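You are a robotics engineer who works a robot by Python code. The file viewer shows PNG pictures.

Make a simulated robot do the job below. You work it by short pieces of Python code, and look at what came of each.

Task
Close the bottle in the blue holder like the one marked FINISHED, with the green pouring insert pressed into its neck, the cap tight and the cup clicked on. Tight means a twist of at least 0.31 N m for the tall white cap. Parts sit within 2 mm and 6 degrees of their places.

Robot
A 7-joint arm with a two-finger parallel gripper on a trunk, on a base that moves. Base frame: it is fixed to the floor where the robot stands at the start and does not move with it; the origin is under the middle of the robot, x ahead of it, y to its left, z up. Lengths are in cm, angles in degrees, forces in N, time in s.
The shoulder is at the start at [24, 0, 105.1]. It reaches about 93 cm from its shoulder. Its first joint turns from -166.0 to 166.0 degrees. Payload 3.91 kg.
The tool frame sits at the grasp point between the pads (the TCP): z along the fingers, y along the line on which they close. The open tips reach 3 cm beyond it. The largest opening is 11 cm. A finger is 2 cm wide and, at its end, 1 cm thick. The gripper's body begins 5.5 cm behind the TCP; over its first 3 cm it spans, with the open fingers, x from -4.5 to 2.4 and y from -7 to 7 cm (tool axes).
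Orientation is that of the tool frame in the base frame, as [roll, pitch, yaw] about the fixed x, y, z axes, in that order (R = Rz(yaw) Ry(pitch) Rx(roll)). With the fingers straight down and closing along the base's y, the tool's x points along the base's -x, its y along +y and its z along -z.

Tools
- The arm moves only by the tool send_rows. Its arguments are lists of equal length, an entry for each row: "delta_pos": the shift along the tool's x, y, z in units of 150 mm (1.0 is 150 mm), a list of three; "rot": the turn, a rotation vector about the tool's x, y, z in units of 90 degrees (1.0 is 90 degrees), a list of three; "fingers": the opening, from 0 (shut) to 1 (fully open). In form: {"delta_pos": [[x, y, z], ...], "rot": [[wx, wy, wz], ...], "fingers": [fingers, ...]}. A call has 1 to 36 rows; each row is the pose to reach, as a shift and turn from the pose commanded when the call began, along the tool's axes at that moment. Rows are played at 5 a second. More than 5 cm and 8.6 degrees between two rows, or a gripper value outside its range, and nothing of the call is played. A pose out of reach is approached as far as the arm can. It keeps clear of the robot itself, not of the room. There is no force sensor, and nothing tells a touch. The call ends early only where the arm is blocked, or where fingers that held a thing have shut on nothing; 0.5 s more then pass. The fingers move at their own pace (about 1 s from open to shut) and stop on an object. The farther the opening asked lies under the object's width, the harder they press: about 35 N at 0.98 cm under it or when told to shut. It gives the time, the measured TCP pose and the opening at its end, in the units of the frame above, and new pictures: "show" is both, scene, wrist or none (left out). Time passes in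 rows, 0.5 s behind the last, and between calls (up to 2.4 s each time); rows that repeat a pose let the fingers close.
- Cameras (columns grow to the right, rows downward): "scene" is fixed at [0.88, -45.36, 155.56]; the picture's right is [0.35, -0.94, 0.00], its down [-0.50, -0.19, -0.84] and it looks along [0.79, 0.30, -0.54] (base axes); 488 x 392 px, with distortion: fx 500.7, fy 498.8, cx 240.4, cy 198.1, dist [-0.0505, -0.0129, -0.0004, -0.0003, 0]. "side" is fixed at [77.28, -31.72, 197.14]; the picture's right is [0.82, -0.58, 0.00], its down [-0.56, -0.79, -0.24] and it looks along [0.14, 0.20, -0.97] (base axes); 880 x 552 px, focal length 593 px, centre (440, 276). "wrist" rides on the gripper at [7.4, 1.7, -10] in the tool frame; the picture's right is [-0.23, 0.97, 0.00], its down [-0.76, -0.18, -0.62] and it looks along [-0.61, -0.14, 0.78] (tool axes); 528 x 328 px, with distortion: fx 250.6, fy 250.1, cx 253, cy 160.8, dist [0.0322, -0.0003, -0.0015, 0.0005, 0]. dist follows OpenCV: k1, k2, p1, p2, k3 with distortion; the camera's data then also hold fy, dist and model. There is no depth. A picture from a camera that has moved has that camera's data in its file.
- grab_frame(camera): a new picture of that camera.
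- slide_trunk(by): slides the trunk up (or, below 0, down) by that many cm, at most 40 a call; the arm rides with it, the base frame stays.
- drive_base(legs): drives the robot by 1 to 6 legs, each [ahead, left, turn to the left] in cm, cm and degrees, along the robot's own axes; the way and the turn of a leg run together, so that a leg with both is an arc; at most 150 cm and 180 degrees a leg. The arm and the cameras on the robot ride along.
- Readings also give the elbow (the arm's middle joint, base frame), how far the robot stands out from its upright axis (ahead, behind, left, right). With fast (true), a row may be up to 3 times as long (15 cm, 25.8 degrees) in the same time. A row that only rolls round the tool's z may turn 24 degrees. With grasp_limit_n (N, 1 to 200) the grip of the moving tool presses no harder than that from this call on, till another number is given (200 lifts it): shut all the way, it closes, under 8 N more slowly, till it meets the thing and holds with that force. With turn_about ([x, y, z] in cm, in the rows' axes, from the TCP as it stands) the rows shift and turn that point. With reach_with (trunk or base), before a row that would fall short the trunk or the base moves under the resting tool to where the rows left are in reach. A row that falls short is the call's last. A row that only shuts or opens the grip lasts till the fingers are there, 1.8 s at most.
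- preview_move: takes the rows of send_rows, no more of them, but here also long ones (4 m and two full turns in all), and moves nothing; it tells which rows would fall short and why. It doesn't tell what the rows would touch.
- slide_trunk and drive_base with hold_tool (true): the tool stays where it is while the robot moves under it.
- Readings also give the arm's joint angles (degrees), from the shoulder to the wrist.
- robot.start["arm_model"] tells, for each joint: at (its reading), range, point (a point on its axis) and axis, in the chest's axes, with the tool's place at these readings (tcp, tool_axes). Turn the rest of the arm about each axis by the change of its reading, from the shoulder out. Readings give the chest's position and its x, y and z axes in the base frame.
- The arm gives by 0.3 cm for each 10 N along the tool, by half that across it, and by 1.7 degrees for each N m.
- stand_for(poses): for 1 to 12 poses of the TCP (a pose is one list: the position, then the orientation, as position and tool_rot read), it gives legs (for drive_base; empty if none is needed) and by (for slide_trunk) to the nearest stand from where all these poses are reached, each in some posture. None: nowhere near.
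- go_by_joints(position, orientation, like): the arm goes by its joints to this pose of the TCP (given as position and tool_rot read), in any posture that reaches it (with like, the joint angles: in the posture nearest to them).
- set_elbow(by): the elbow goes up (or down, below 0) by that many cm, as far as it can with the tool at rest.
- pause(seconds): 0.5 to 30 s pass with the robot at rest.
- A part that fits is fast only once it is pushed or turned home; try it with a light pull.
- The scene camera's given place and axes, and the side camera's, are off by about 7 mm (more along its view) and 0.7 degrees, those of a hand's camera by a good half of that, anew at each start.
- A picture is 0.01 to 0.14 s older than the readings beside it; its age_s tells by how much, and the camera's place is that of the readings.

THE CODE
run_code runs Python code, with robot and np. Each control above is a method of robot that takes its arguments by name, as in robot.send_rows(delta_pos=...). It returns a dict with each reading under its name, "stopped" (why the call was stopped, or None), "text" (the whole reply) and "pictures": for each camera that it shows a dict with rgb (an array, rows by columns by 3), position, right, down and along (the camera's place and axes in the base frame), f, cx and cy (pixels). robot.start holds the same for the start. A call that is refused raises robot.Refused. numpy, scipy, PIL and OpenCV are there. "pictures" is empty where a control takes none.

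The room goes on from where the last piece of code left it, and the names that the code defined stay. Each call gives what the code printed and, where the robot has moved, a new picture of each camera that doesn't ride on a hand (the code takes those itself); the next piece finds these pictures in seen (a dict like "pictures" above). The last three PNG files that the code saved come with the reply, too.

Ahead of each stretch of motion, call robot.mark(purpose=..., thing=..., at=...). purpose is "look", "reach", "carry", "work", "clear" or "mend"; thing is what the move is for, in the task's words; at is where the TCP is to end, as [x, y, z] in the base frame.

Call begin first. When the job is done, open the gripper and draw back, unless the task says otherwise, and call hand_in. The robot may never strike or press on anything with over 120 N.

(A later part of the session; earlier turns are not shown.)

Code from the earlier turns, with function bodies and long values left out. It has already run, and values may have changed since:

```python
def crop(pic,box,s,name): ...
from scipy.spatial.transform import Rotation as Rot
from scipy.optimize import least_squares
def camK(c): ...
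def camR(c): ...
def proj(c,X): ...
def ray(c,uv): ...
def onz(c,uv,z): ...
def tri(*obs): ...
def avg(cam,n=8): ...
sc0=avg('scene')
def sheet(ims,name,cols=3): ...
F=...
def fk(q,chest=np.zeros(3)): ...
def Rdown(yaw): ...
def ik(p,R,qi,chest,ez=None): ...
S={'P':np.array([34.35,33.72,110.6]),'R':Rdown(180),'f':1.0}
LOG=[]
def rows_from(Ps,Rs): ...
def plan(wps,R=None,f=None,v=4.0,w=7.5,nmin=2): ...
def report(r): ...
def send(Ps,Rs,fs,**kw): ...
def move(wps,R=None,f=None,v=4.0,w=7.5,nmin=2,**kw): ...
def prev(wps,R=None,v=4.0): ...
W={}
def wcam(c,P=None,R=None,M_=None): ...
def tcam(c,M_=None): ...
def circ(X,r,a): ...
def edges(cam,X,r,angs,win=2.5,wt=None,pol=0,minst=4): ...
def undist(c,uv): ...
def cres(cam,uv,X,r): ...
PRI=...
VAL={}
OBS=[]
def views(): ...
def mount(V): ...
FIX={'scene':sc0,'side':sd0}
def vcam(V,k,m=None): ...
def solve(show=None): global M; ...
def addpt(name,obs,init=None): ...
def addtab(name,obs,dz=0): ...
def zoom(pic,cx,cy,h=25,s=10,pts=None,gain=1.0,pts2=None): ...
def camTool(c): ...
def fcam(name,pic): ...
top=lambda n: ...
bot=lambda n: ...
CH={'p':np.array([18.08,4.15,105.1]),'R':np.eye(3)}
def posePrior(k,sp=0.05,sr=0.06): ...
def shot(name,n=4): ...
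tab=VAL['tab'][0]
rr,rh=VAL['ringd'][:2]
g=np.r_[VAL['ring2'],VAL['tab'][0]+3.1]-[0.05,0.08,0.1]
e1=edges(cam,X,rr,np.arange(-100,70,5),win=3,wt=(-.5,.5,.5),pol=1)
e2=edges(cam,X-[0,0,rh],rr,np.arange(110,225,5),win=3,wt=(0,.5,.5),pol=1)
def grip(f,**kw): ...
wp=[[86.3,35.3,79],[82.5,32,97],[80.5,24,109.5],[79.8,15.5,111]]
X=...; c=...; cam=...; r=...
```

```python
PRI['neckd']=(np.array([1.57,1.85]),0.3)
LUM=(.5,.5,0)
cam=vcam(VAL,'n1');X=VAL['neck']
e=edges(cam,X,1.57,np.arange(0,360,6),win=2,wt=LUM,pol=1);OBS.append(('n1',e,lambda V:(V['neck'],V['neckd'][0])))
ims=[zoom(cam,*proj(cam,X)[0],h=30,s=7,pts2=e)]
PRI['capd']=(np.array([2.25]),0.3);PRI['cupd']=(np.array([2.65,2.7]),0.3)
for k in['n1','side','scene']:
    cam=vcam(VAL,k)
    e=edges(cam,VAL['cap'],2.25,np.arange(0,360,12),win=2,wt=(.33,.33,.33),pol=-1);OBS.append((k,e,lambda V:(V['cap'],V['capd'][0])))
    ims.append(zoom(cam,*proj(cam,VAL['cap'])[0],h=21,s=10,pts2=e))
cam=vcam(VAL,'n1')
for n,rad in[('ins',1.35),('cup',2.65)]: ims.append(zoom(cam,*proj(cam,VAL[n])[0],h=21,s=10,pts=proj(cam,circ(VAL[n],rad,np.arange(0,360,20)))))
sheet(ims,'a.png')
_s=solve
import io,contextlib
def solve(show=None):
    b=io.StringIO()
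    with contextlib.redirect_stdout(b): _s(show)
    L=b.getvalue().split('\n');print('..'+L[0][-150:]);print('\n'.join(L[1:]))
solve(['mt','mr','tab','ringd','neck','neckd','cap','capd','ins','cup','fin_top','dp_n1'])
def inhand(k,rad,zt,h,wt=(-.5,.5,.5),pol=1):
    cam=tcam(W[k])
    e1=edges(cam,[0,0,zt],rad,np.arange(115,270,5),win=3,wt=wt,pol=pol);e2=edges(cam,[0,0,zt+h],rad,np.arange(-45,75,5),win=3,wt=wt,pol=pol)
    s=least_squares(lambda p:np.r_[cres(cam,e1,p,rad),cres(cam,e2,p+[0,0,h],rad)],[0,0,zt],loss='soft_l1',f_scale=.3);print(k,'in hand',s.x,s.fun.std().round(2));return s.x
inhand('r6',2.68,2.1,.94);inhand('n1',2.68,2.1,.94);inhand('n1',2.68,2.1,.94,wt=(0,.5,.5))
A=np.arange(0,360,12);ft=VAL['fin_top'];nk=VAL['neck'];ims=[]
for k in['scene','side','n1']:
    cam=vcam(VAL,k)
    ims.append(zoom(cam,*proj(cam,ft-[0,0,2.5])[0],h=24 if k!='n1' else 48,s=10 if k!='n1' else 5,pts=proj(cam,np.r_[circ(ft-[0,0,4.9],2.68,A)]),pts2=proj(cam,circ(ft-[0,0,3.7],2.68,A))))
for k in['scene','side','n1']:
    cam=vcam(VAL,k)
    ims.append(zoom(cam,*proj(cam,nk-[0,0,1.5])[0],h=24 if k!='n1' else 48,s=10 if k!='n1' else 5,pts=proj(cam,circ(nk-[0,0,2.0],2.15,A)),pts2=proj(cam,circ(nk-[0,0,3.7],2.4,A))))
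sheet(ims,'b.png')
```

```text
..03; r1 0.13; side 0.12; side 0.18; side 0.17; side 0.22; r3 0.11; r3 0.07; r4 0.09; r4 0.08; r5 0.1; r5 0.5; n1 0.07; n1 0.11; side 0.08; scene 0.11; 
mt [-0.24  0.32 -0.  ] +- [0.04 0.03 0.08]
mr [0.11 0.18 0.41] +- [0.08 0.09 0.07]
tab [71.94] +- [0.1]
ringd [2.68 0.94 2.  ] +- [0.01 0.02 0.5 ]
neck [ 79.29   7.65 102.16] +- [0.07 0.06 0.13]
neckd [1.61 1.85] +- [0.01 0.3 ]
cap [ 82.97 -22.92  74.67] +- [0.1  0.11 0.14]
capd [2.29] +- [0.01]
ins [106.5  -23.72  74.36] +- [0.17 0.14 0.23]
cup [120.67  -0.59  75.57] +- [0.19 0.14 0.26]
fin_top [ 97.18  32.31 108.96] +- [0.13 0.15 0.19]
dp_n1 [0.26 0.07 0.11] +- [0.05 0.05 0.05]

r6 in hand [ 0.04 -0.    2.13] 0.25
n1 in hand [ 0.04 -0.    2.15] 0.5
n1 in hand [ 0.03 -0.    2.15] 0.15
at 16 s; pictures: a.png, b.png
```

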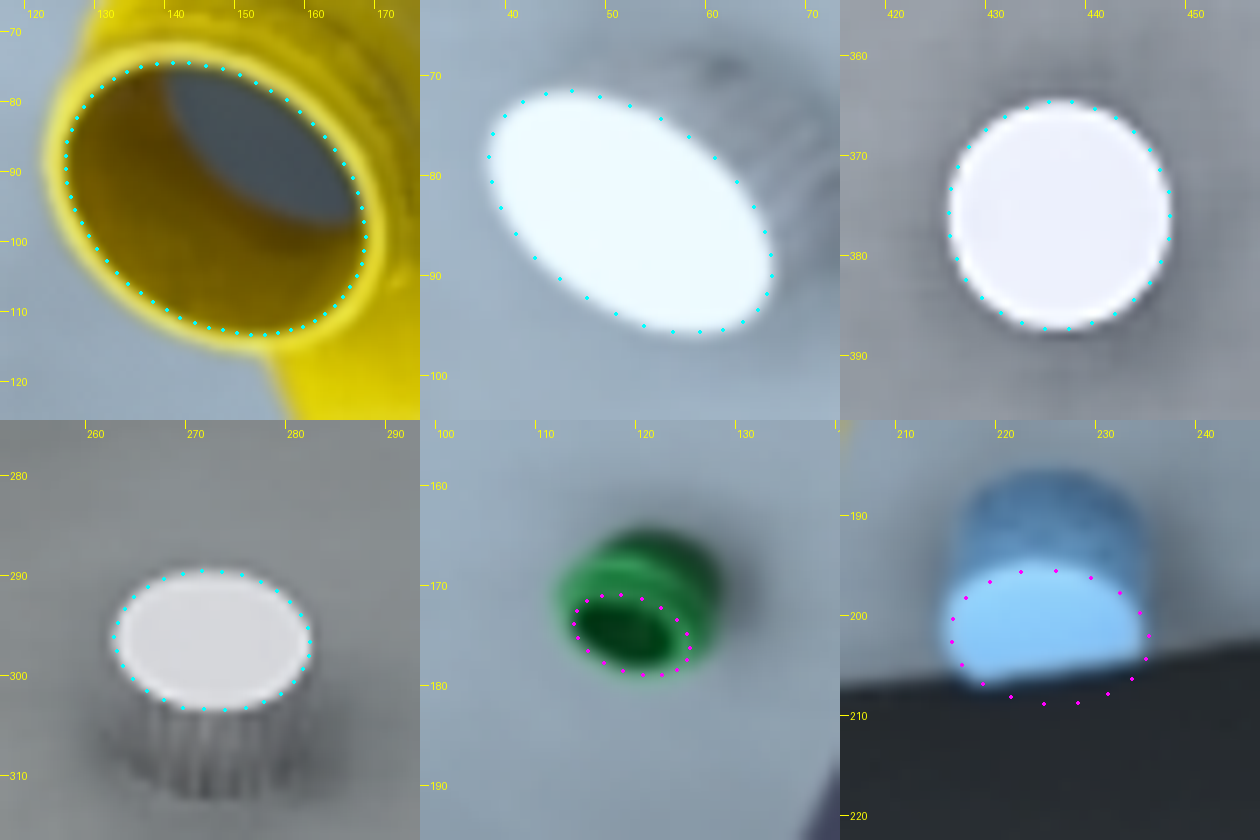

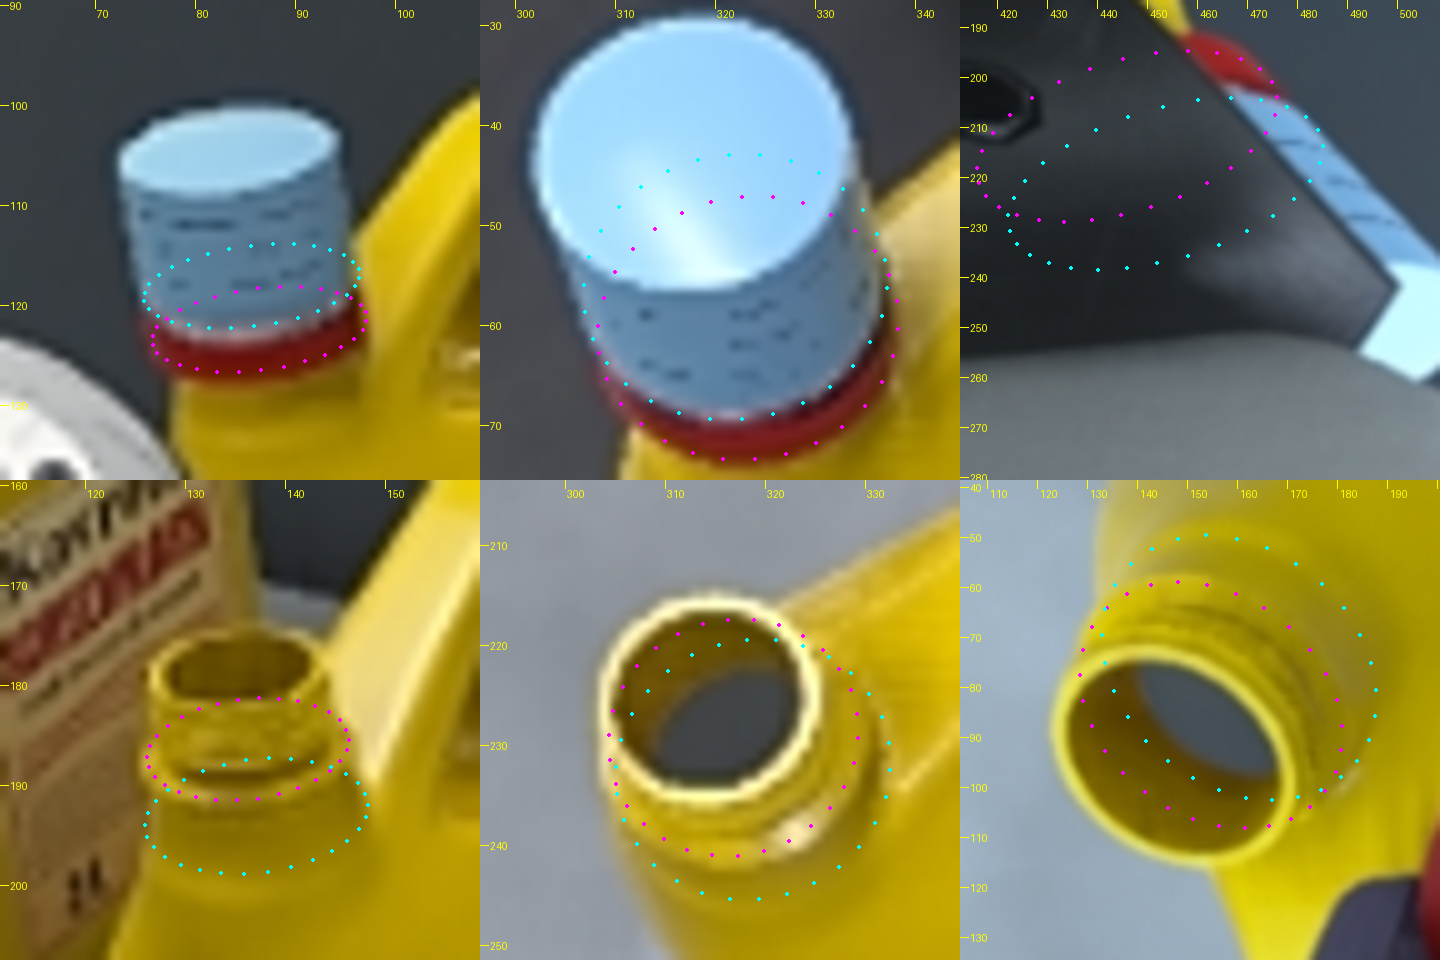

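```python
r=move([[79.3,9.0,108.6],[79.2,7.62,105.8]],v=3)
c=shot('n2');cam=vcam(VAL,'n2');X=VAL['neck']
e=edges(cam,X,1.61,np.arange(-125,100,5),win=4,wt=LUM,pol=1)
zoom(c,245,115,h=65,s=8,gain=1.3,pts=proj(cam,circ(X,1.61,np.arange(0,360,15))),pts2=e).save('b.png')
```

```text
t 17.5 stopped None | cmd [ 79.2    7.62 105.8 ] pos [79.26, 7.64, 105.89] rot [-179.9, -0.1, -179.9] w 5.35 
   q [44.2, 108.0, -75.9, 90.3, -71.3, 103.4, -129.4] elbow [54.71, -17.13, 117.2] chest [18.09, 4.2, 105.11]
n2 dev [[0.35, 0.05, 0.14], [0.06, 0.02, 0.09], [0.24, 0.02, 0.12]] -> [0.22 0.03 0.12] [-0.05  0.05  0.02] true [ 79.42   7.65 105.92]
at 18 s; pictures: scene, side, b.png
```

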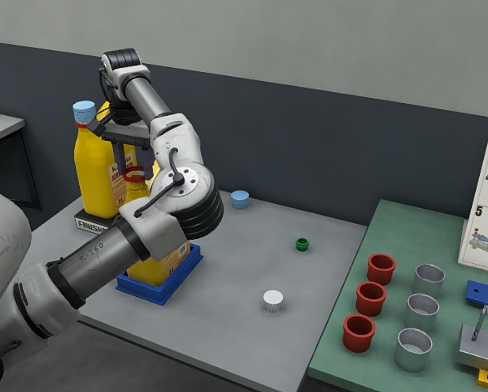

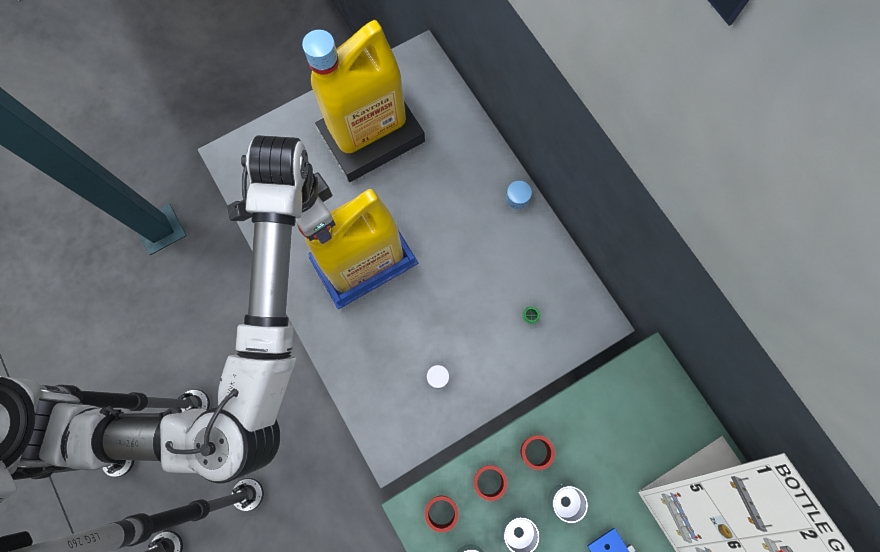

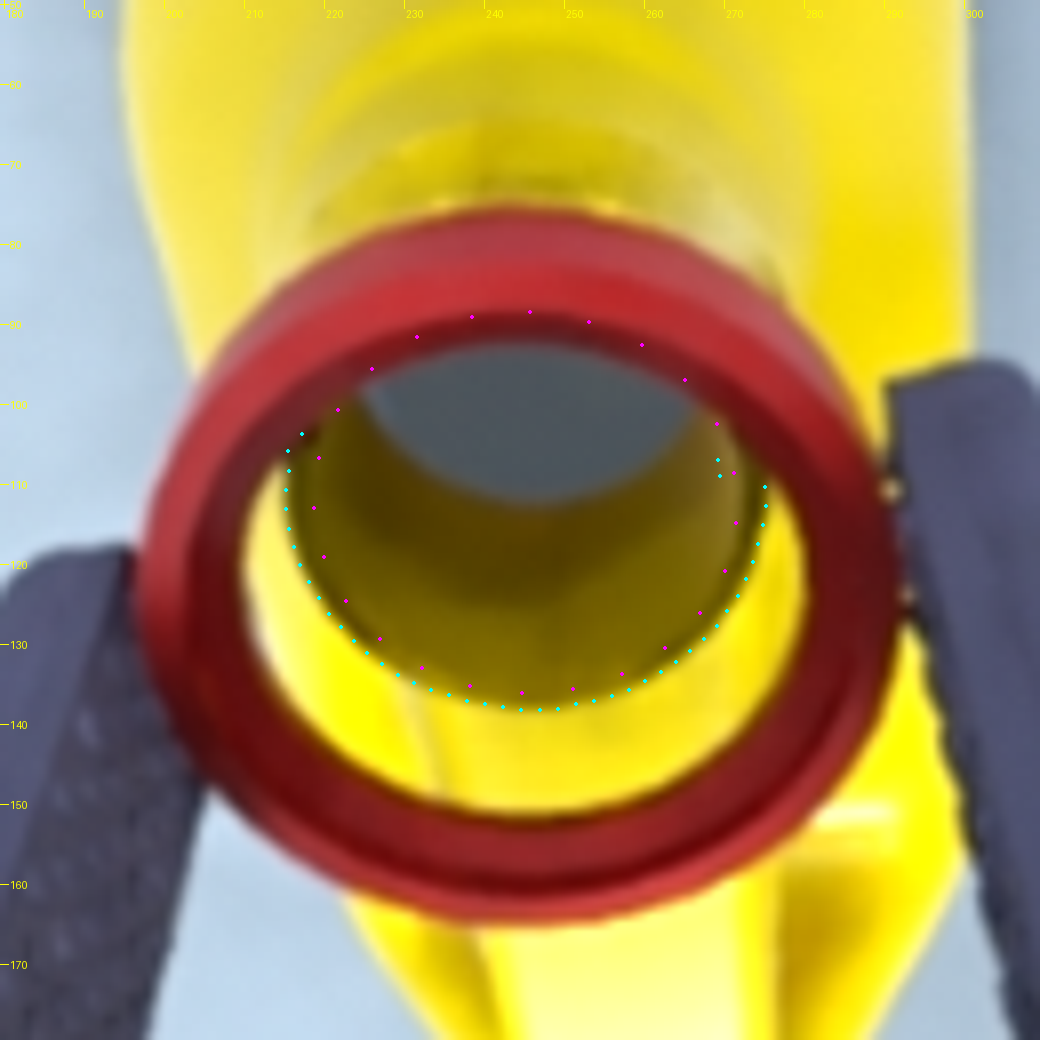

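```python
e=edges(cam,X,1.83,np.arange(-95,75,5),win=2.5,wt=LUM,pol=1);OBS.append(('n2',e,lambda V:(V['neck'],V['neckd'][1])))
e=edges(vcam(VAL,'n1'),X,1.85,np.arange(70,240,6),win=1.5,wt=LUM,pol=-1);OBS.append(('n1',e,lambda V:(V['neck'],V['neckd'][1])))
e=edges(vcam(VAL,'side'),X,1.6,np.arange(0,360,12),win=1.5,wt=LUM,pol=1);PRI['nsd']=(np.array([0.]),0.05);OBS.append(('side',e,lambda V:(V['neck'],V['neckd'][0]+V['nsd'][0])))
solve(['mt','mr','tab','neck','neckd','dp_n1','dp_n2','nsd'])
def toolpose(k):
    return W[k]['cmdP']+VAL['dp_'+k],Rot.from_rotvec(np.radians(VAL['dr_'+k])).as_matrix()@W[k]['cmdR']
P,R=toolpose('n2');print('neck in tool',R.T@(VAL['neck']-P));h=inhand('n2',2.68,2.1,.94,wt=(0,1,0))
print('offset',VAL['neck']-(P+R@h))
```

```text
...18; side 0.17; side 0.22; r3 0.11; r3 0.07; r4 0.09; r4 0.08; r5 0.09; r5 0.5; n1 0.08; n1 0.11; side 0.08; scene 0.11; n2 0.13; n1 0.17; side 0.08; 
mt [-0.24  0.32 -0.01] +- [0.04 0.03 0.08]
mr [0.13 0.18 0.41] +- [0.08 0.09 0.07]
tab [71.94] +- [0.1]
neck [ 79.28   7.65 102.12] +- [0.06 0.04 0.12]
neckd [1.62 1.84] +- [0.01 0.01]
dp_n1 [0.24 0.08 0.08] +- [0.04 0.04 0.05]
dp_n2 [0.24 0.03 0.15] +- [0.04 0.04 0.05]
nsd [-0.02] +- [0.02]

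neck in tool [0.16 0.   3.83]
n2 in hand [ 0.04 -0.    2.15] 0.2
offset [-0.13  0.01 -1.68]
at 18 s; pictures: none, as the robot has not moved
```

```python
robot.mark(purpose='carry',thing='red ring',at=[79.3,7.65,103.2])
r=move([[79.07,7.62,105.3],[79.07,7.62,103.05]],v=0.8)
c=shot('n3');cam=vcam(VAL,'n3');X=VAL['neck']
inhand('n3',2.68,2.1,.94,wt=(0,1,0))
zoom(c,245,115,h=65,s=8,gain=1.3,pts=proj(cam,circ(X,1.62,np.arange(0,360,15)))).save('a.png')
cam=fcam('scene',avg('scene'))
zoom(cam,135,183,h=25,s=16,pts=proj(cam,circ(X-[0,0,2.05],2.68,np.arange(120,300,15)))).save('b.png')
```

```text
t 19.1 stopped None | cmd [ 79.07   7.62 103.05] pos [79.19, 7.6, 103.04] rot [-179.9, -0.1, -179.9] w 5.35 
   q [45.0, 105.9, -77.6, 93.1, -73.1, 101.1, -128.5] elbow [54.9, -17.76, 115.43] chest [18.09, 4.19, 105.11]
n3 dev [[0.23, -0.04, 0.06], [0.12, -0.02, -0.01], [0.27, 0.01, 0.04]] -> [ 0.21 -0.02  0.03] [-0.08  0.02  0.03] true [ 79.28   7.6  103.08]
n3 in hand [0.06 0.   2.09] 0.63
at 19 s; pictures: scene, side, a.png, b.png
```

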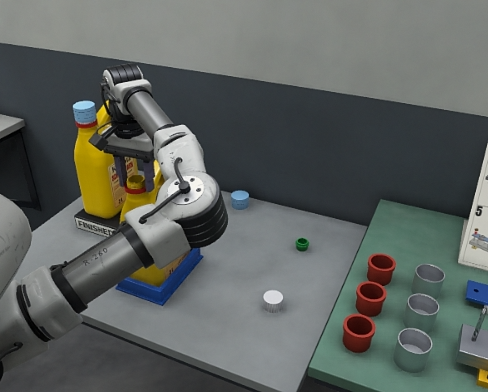

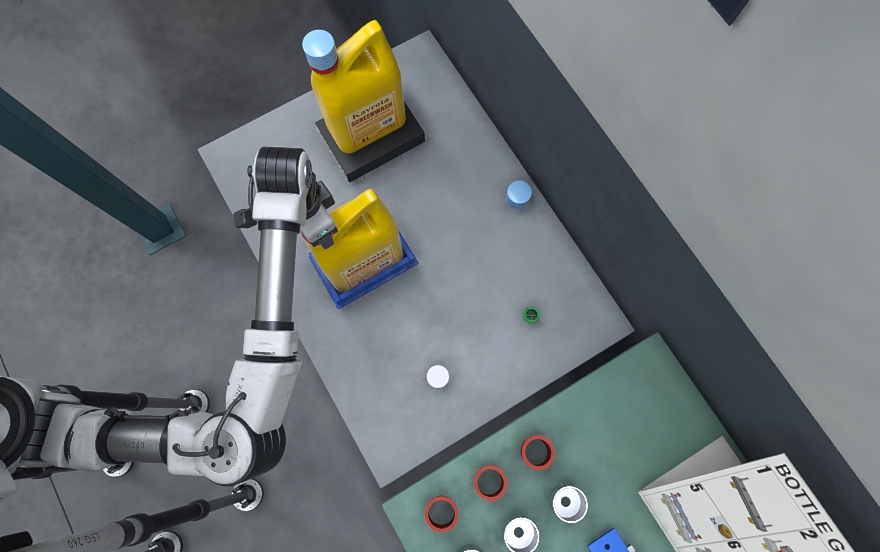

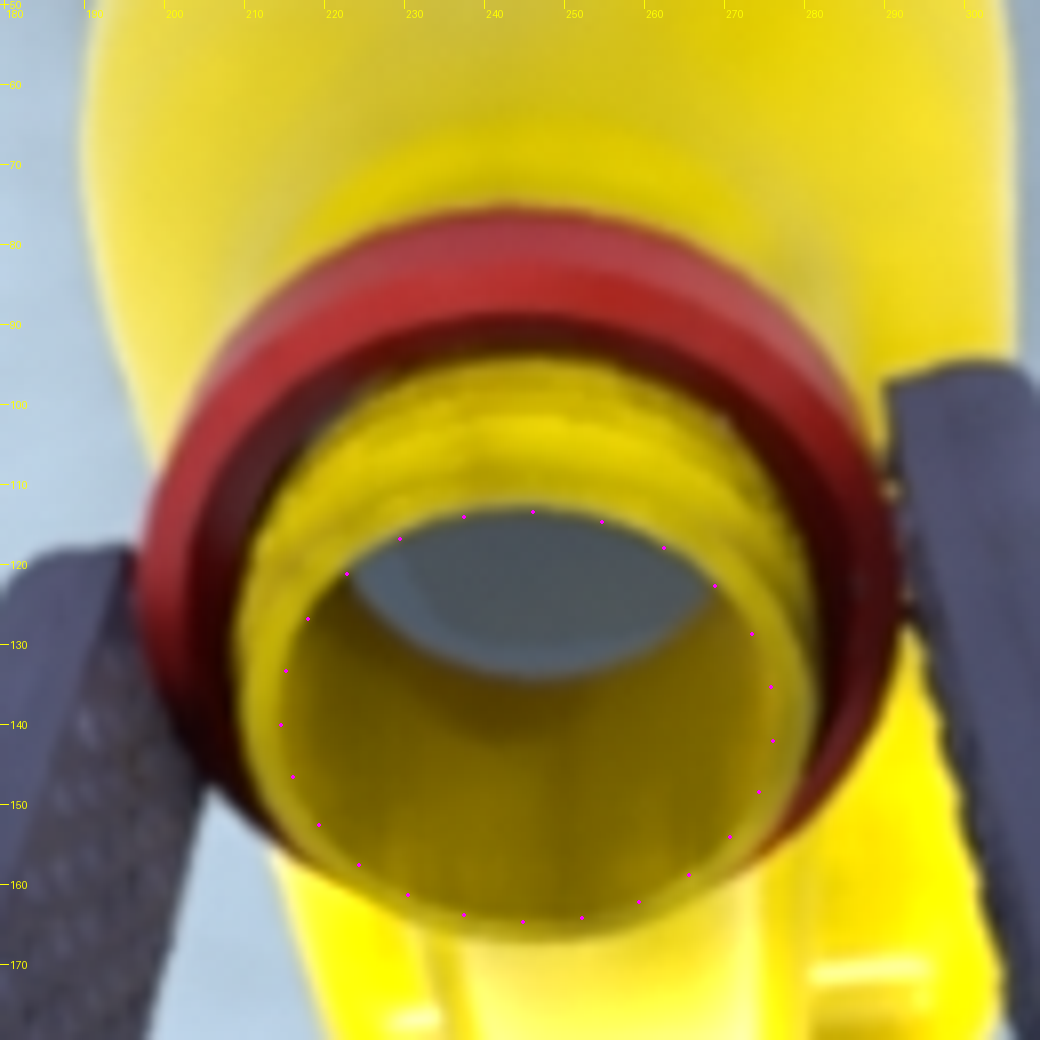

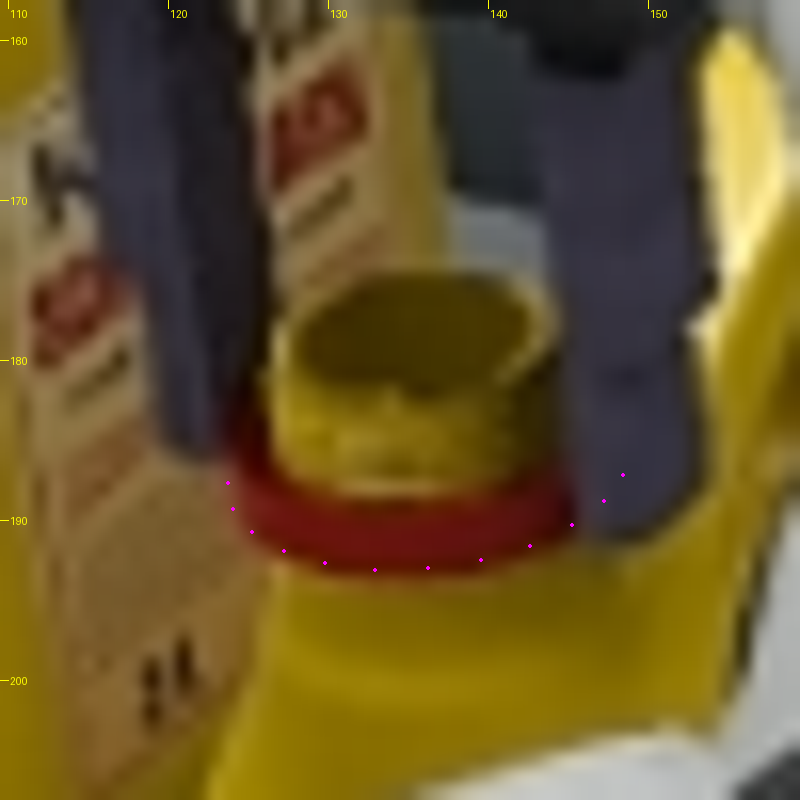

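```python
e=edges(vcam(VAL,'n3'),X,1.62,np.arange(120,230,5),win=2,wt=LUM,pol=1);OBS.append(('n3',e,lambda V:(V['neck'],V['neckd'][0])))
e=edges(vcam(VAL,'n3'),X,1.84,np.arange(-50,35,5),win=2,wt=LUM,pol=1);OBS.append(('n3',e,lambda V:(V['neck'],V['neckd'][1])))
p=S['P']-[0,0,0.22]
r=send([p,p,p],[S['R']]*3,[0,0,0.64])
c=shot('n4');cam=vcam(VAL,'n4')
ims=[zoom(c,245,115,h=65,s=5,gain=1.3,pts=proj(cam,circ(X,1.62,np.arange(0,360,15))),pts2=proj(cam,circ(X-[0,0,2.1],2.68,np.arange(90,270,15))))]
robot.mark(purpose='clear',thing='red ring',at=[79.3,7.6,111])
r=move([[79.1,7.62,111]],v=3.5)
c=shot('n5');cam=vcam(VAL,'n5')
ims.append(zoom(c,*proj(cam,X)[0],h=54,s=6,gain=1.1,pts=proj(cam,circ(X,1.62,np.arange(0,360,15))),pts2=proj(cam,circ(X-[0,0,2.1],2.68,np.arange(90,270,15)))))
sheet(ims,'a.png',2)
sc2=avg('scene');cam=fcam('scene',sc2)
zoom(cam,135,183,h=25,s=16,pts=proj(cam,circ(X-[0,0,2.05],2.68,np.arange(120,300,15)))).save('b.png')
crop(c,(0,0,528,328),2,'c.png')
```

```text
t 20.2 stopped None | cmd [ 79.07   7.62 102.83] pos [79.36, 7.65, 102.77] rot [-179.9, -0.2, 180.0] w 7.06 
   q [45.0, 105.7, -77.8, 93.4, -73.2, 100.9, -128.4] elbow [54.94, -17.74, 115.38] chest [18.09, 4.19, 105.11]
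n4 dev [[0.17, 0.03, 0.08], [0.29, 0.03, -0.06], [0.21, 0.09, -0.04]] -> [ 0.22  0.05 -0.01] [-0.11  0.09  0.03] true [ 79.29   7.67 102.82]
t 21.4 stopped None | cmd [ 79.1    7.62 111.  ] pos [79.35, 7.68, 110.97] rot [-179.9, -0.1, 180.0] w 7.06 
   q [42.6, 111.7, -73.0, 84.9, -68.7, 107.7, -131.1] elbow [54.63, -15.74, 119.61] chest [18.09, 4.19, 105.11]
n5 dev [[0.33, 0.09, 0.07], [0.25, 0.06, -0.03], [0.32, 0.05, 0.01]] -> [0.3  0.06 0.02] [-0.02  0.02  0.02] true [ 79.4    7.68 111.02]
at 21 s; pictures: scene, side, a.png, b.png, c.png
```

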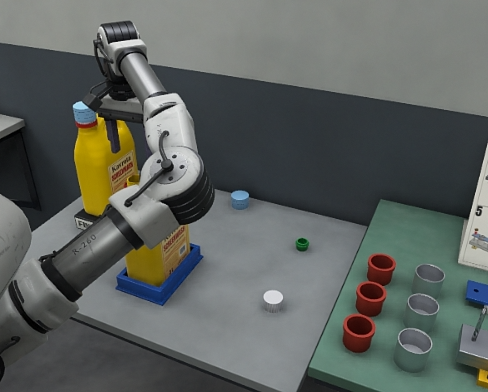

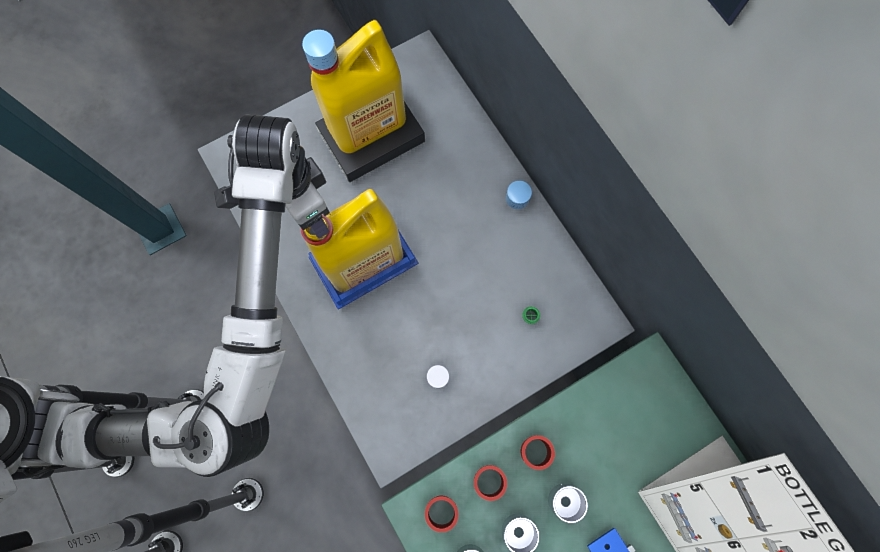

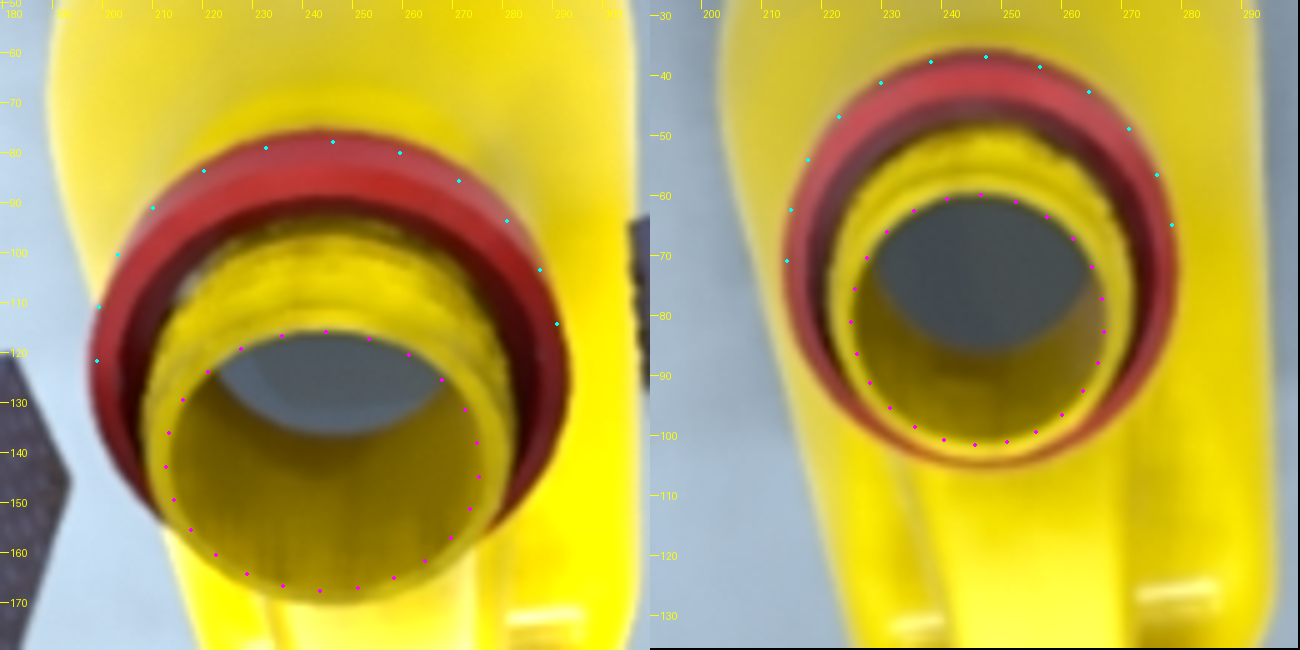

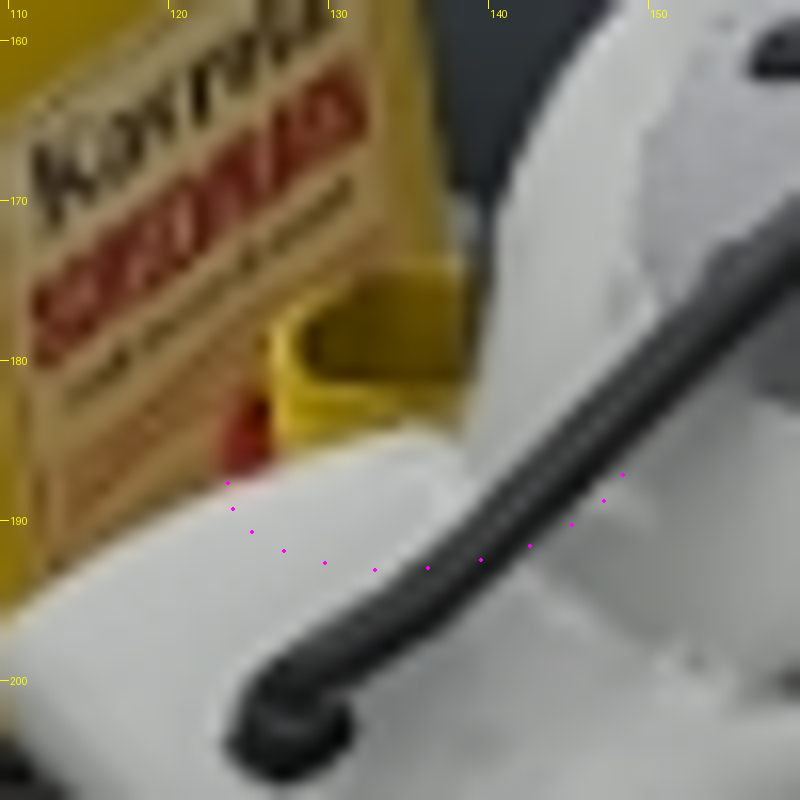

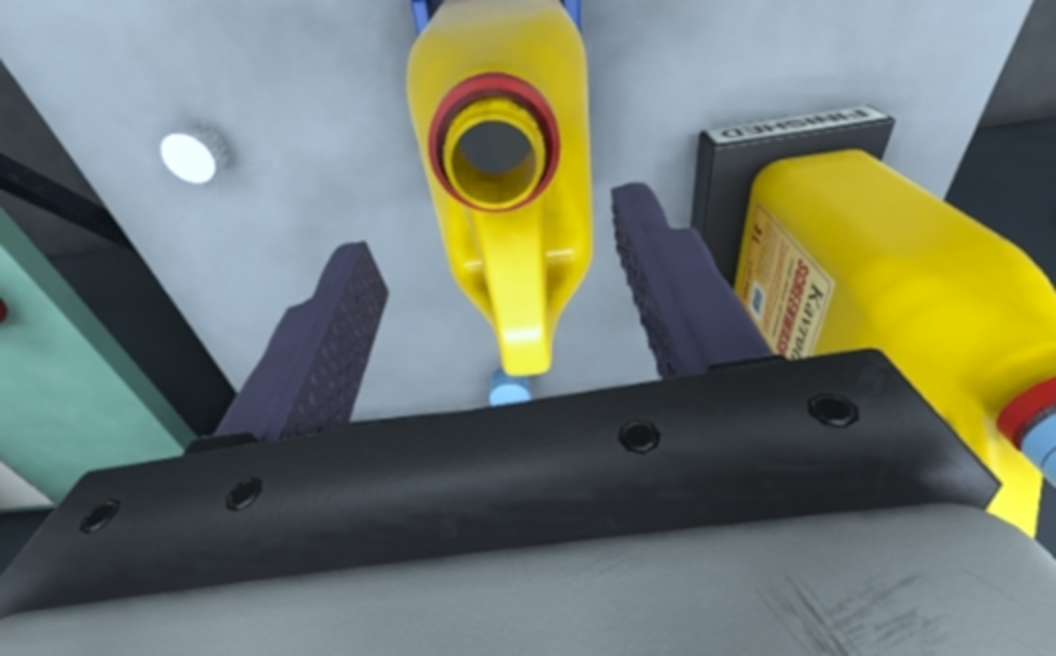

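```python
X=VAL['neck']
e=edges(vcam(VAL,'n4'),X,1.62,np.arange(120,230,5),win=2.5,wt=LUM,pol=1);OBS.append(('n4',e,lambda V:(V['neck'],V['neckd'][0])))
e=edges(vcam(VAL,'n4'),X,1.84,np.arange(-55,40,5),win=2.5,wt=LUM,pol=1);OBS.append(('n4',e,lambda V:(V['neck'],V['neckd'][1])))
e=edges(vcam(VAL,'n5'),X,1.62,np.arange(0,360,6),win=2,wt=LUM,pol=1);OBS.append(('n5',e,lambda V:(V['neck'],V['neckd'][0])))
e=edges(vcam(VAL,'n5'),VAL['cap'],2.29,np.arange(0,360,12),win=2,wt=(.33,.33,.33),pol=-1);OBS.append(('n5',e,lambda V:(V['cap'],V['capd'][0])))
PRI['ring3']=(X-[0,0,2.3],1)
for k in['n4','n5']:
    e=edges(vcam(VAL,k),X-[0,0,2.3],2.68,np.arange(110,225,5),win=2.5,wt=(0,1,0),pol=1);OBS.append((k,e,lambda V:(V['ring3'],V['ringd'][0])))
    e=edges(vcam(VAL,k),X-[0,0,1.36],2.68,np.r_[np.arange(40,75,5),np.arange(-100,-60,5)] if k=='n4' else np.arange(-100,75,5),win=2,wt=(0,1,0),pol=1);OBS.append((k,e,lambda V:(V['ring3']+[0,0,V['ringd'][1]],V['ringd'][0])))
solve(['mt','mr','tab','neck','neckd','ring3','cap','ins','cup'])
robot.mark(purpose='reach',thing='green pouring insert',at=[106.5,-23.7,76.3])
P_before=toolpose('n5')[0];dev=VAL['dp_n5'].copy()
r=robot.drive_base(legs=[[25.4,-11.1,0]]);print(r['text'])
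c=avg('wrist',1);P,R=camTool(c);print(P,np.degrees(Rot.from_matrix(R@S['R'].T).as_rotvec()))
crop(c,(0,0,528,328),2,'a.png')
```

```text
..n1 0.11; side 0.08; scene 0.11; n2 0.15; n1 0.16; side 0.08; n3 0.08; n3 0.09; n4 0.08; n4 0.1; n5 0.09; n5 0.11; n4 0.12; n4 0.14; n5 0.15; n5 0.21; 
mt [-0.25  0.31 -0.01] +- [0.04 0.03 0.08]
mr [0.14 0.16 0.41] +- [0.08 0.09 0.07]
tab [71.95] +- [0.1]
neck [ 79.24   7.67 102.16] +- [0.05 0.03 0.1 ]
neckd [1.62 1.84] +- [0.01 0.01]
ring3 [79.25  7.66 99.78] +- [0.05 0.03 0.1 ]
cap [ 82.9  -22.85  74.65] +- [0.08 0.09 0.13]
ins [106.42 -23.69  74.34] +- [0.16 0.13 0.23]
cup [120.59  -0.58  75.57] +- [0.18 0.13 0.26]

t: 23.6
position: [104.58, -3.4, 110.96]
tool_rot: [-179.9, -0.2, -179.8]
gripper_width: 7.06
joint angles: [42.6, 111.7, -73.0, 84.8, -68.7, 107.7, -131.1]
elbow: [80.21, -26.88, 119.18]
trunk travel left (down, up): [-56.5, 11.7]
robot x, y, heading: [29.16, -7.05, 0.1]
stands out: [80.6, 34.0, 34.0, 34.0]
chest position: [43.17, -7.04, 105.16]
chest axes: [[1.0, 0.002, -0.0003], [-0.002, 1.0, 0.0001], [0.0003, -0.0001, 1.0]]
[104.75  -3.43 111.01] [-0.07  0.05  0.17]
at 24 s; pictures: scene, side, a.png
```

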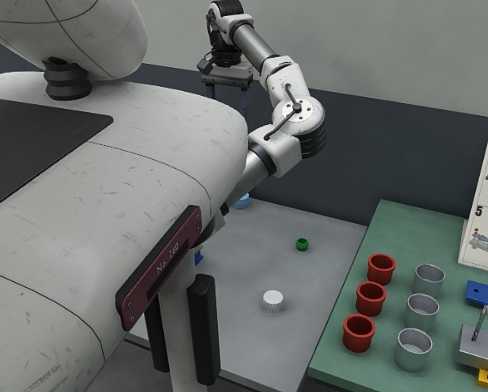

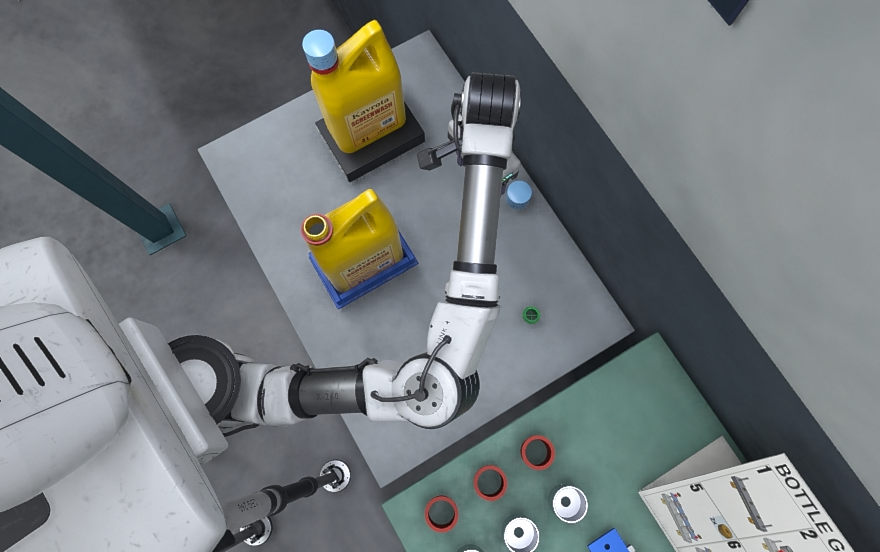

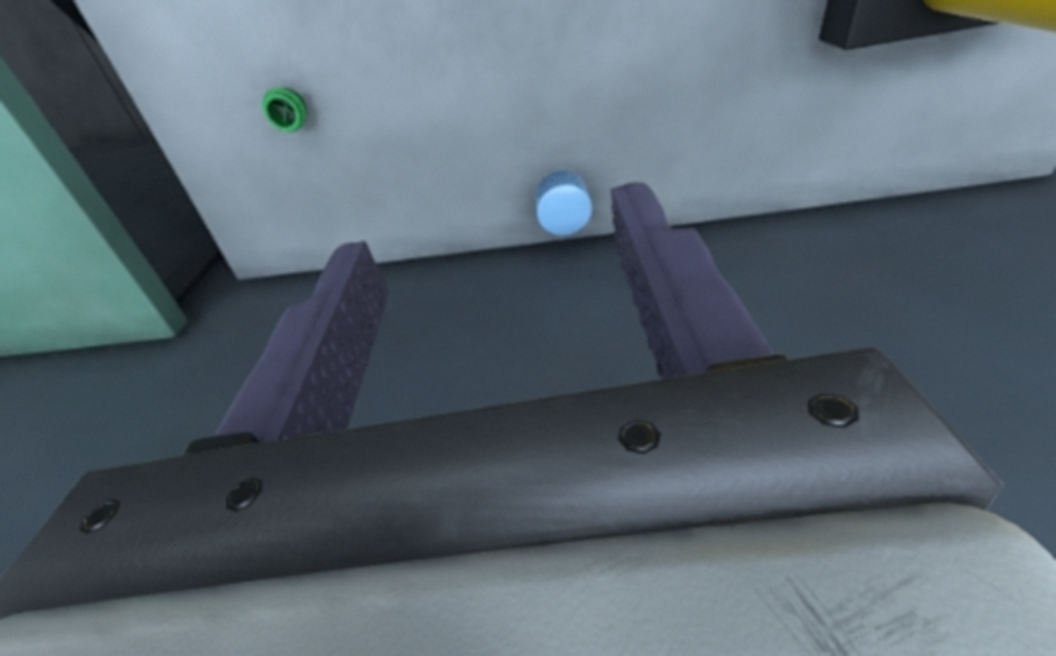

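```python
Rb=Rot.from_euler('z',0.13,degrees=True).as_matrix()
S['P']=np.array([104.3,-3.46,111.0]);S['R']=Rb@S['R'];LOG.append((S['P'].copy(),S['R'].copy(),r))
CH={'p':np.array([43.25,-7.04,105.1]),'R':Rb}
shot('i0');sd2=avg('side')
for k in['i0','side']:
    e=edges(vcam(VAL,k),VAL['cup'],2.65,np.arange(-80,80,8) if k=='i0' else np.arange(-40,110,8),win=2,wt=(-1,0,1),pol=-1)
    if k=='i0': e=np.r_[e,edges(vcam(VAL,k),VAL['cup'],2.65,np.arange(130,230,8),win=2,wt=(0,.5,.5),pol=-1)]
    OBS.append((k,e,lambda V:(V['cup'],V['cupd'][0])))
wp=[[105.2,-14,101],[106.1,-23.6,82]]
if 'every row' in prev(wp,R=Rdown(180)):
    r=move(wp,R=Rdown(180),f=0.55)
    c=shot('i1');cam=vcam(VAL,'i1');crop(c,(0,0,528,328),2,'a.png')
    sheet([zoom(c,*proj(cam,VAL['ins']-[0,0,1])[0],h=38,s=10,gain=1.6),zoom(W['i0'],142,54,h=19,s=20,gain=1.4)],'b.png',2)
```

```text
i0 dev [[0.45, 0.03, 0.01], [0.28, 0.06, -0.04], [0.32, 0.05, 0.03]] -> [ 0.35  0.05 -0.  ] [-0.04  0.09  0.01] true [104.65  -3.41 111.  ]
12 every row is in reach
t 26.6 stopped None | cmd [106.1 -23.6  82. ] pos [106.15, -23.71, 81.84] rot [-179.9, -0.1, -179.8] w 6.04 
   q [63.0, 87.9, -91.8, 90.7, -92.1, 88.4, -152.3] elbow [72.75, -37.22, 103.59] chest [43.2, -7.06, 105.17]
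i1 dev [[0.24, -0.12, 0.03], [0.05, -0.11, -0.16], [0.07, -0.13, -0.07]] -> [ 0.12 -0.12 -0.07] [-0.07  0.07  0.23] true [106.22 -23.72  81.93]
at 27 s; pictures: scene, side, a.png, b.png
```

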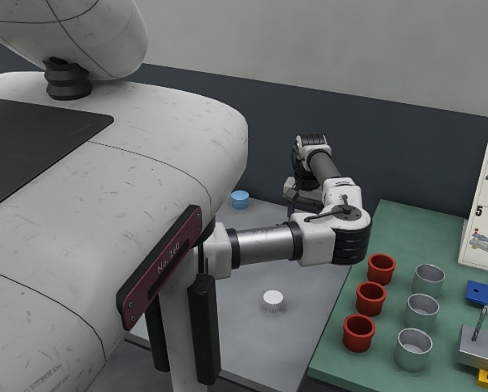

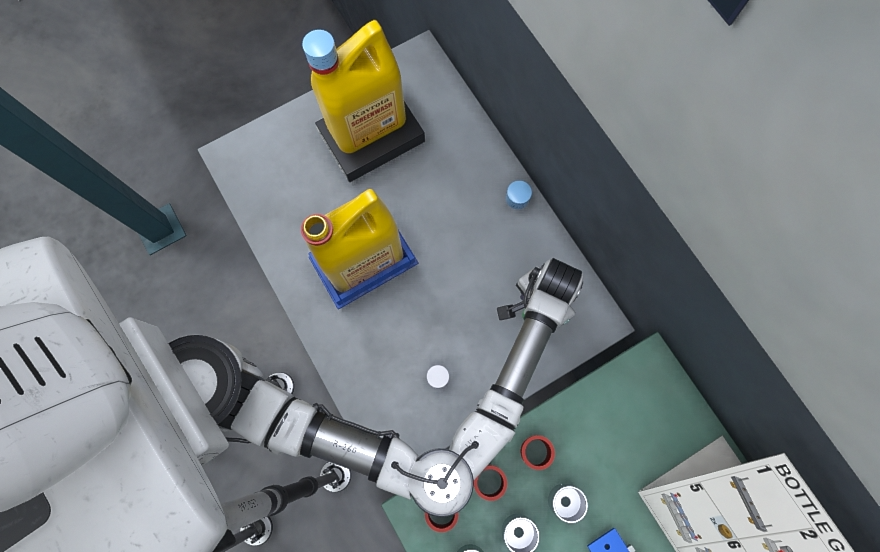

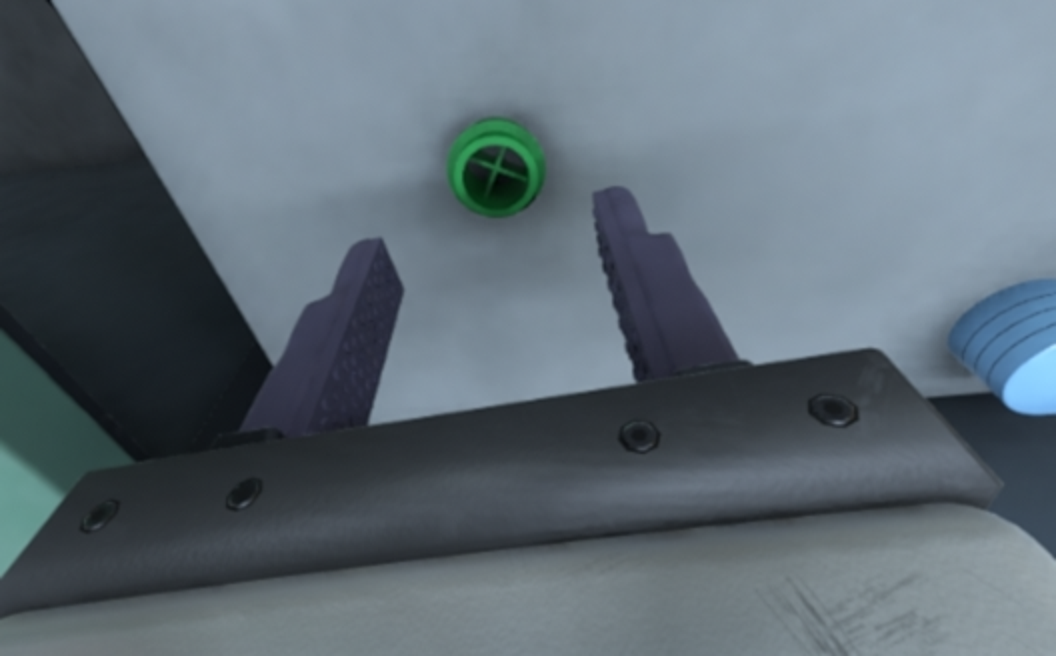

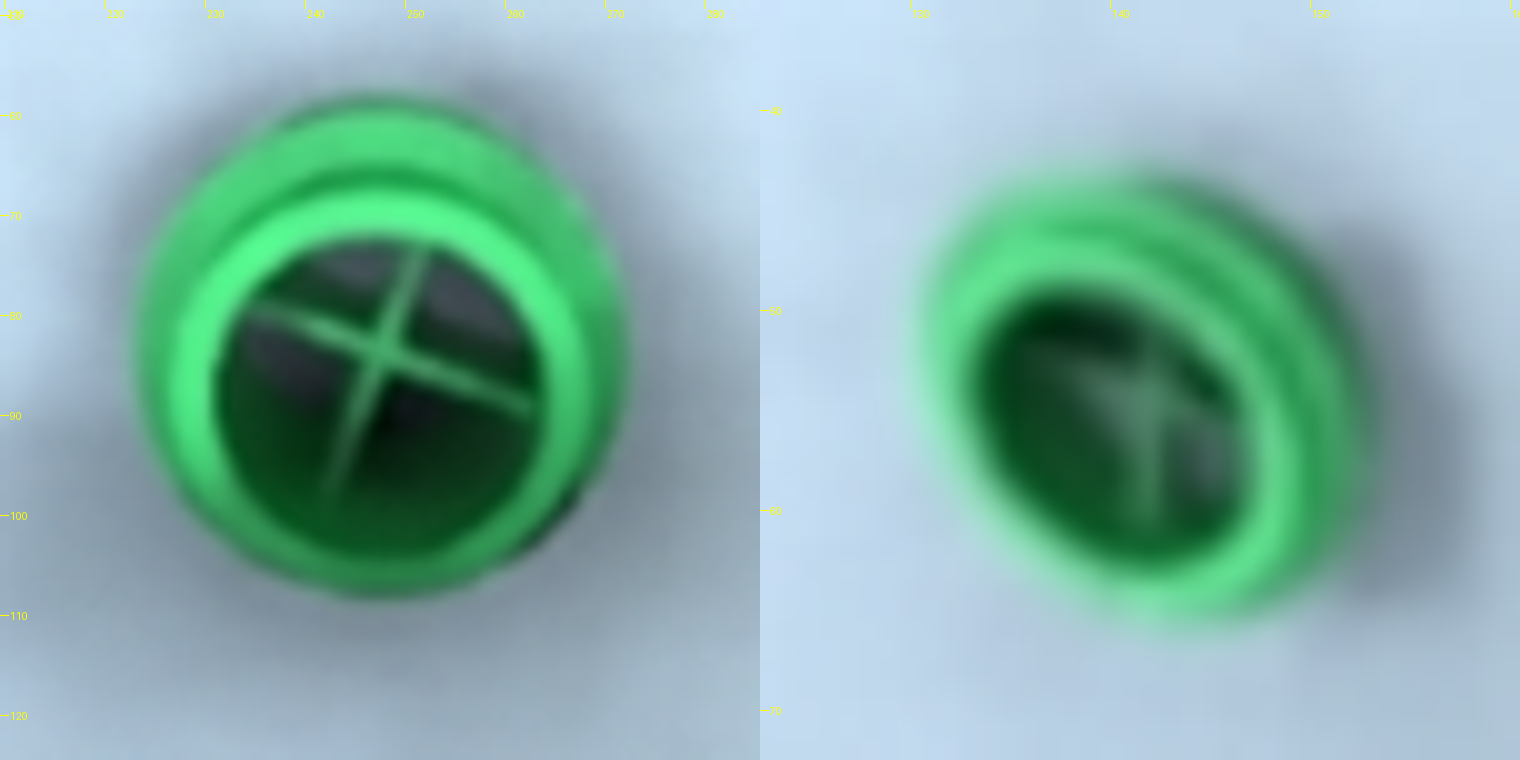

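```python
PRI['insd']=(np.array([1.18,1.5,1.85,0.85]),0.3)  # inner r, spout r, flange r, flange depth below top
ims=[];OBS[:]=[o for o in OBS if not(o[0] in FIX and np.ndim(o[1])==1 and tuple(o[1]) in F['ins'])]
for k,uv in[('i1',(247.4,87.8)),('i0',(140.2,55.8)),('side',(531.2,314)),('scene',(301.8,240.5)),('n1',(118.7,174.6))]:
    cam=vcam(VAL,k);Xk=onz(cam,uv,74.4)
    if k in('scene','n1'):
        OBS.append((k,np.array(uv),lambda V:(V['ins'],None)));continue
    e=edges(cam,Xk,1.18,np.arange(0,360,8),win=1.8,wt=(0,1,0),pol=1);OBS.append((k,e,lambda V:(V['ins'],V['insd'][0])))
    if k=='i1':
        e2=edges(cam,Xk,1.5,np.arange(90,250,8),win=1.8,wt=(0,1,0),pol=-1);OBS.append((k,e2,lambda V:(V['ins'],V['insd'][1])))
        e3=edges(cam,Xk-[0,0,.85],1.85,np.r_[np.arange(50,130,6),np.arange(210,300,6)],win=2,wt=(.5,-1,.5),pol=1);OBS.append((k,e3,lambda V:(V['ins']-[0,0,V['insd'][3]],V['insd'][2])))
addtab('tBR',[('i0',(119,139.3))])
solve(['mt','mr','tab','neck','ins','insd','cup','cupd','dp_i0','dp_i1'])
X=VAL['ins'];d=VAL['insd'];A=np.arange(0,360,15);tab=VAL['tab'][0]
for k,h,s in[('i1',36,6),('i0',18,12),('scene',12,18),('n1',12,18),('side',12,18)]:
    cam=vcam(VAL,k)
    ims.append(zoom(cam,*proj(cam,X-[0,0,1])[0],h=h,s=s,gain=1.5,pts=proj(cam,np.r_[circ(X,d[1],A),circ([X[0],X[1],tab],1.55,A)]),pts2=proj(cam,circ(X-[0,0,d[3]],d[2],A))))
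ims.append(zoom(sc0,302,244,h=12,s=18,gain=1.8))
sheet(ims,'a.png')
```

```text
..; n5 0.1; n5 0.11; n4 0.12; n4 0.14; n5 0.14; n5 0.21; i0 0.11; side 0.07; i1 0.15; i1 0.06; i1 0.1; i0 0.29; side 0.15; scene 0.16; n1 0.3; i0 0.27; 
mt [-0.25  0.31 -0.03] +- [0.04 0.02 0.08]
mr [0.18 0.12 0.36] +- [0.06 0.07 0.06]
tab [71.97] +- [0.09]
neck [ 79.23   7.67 102.16] +- [0.05 0.03 0.09]
ins [106.15 -23.63  74.43] +- [0.07 0.05 0.13]
insd [1.2  1.51 1.83 0.74] +- [0.01 0.01 0.01 0.06]
cup [120.33  -0.62  75.55] +- [0.1  0.06 0.2 ]
cupd [2.69 2.7 ] +- [0.02 0.3 ]
dp_i0 [0.33 0.05 0.03] +- [0.04 0.04 0.05]
dp_i1 [ 0.18 -0.11 -0.06] +- [0.04 0.04 0.05]
at 27 s; pictures: a.png
```

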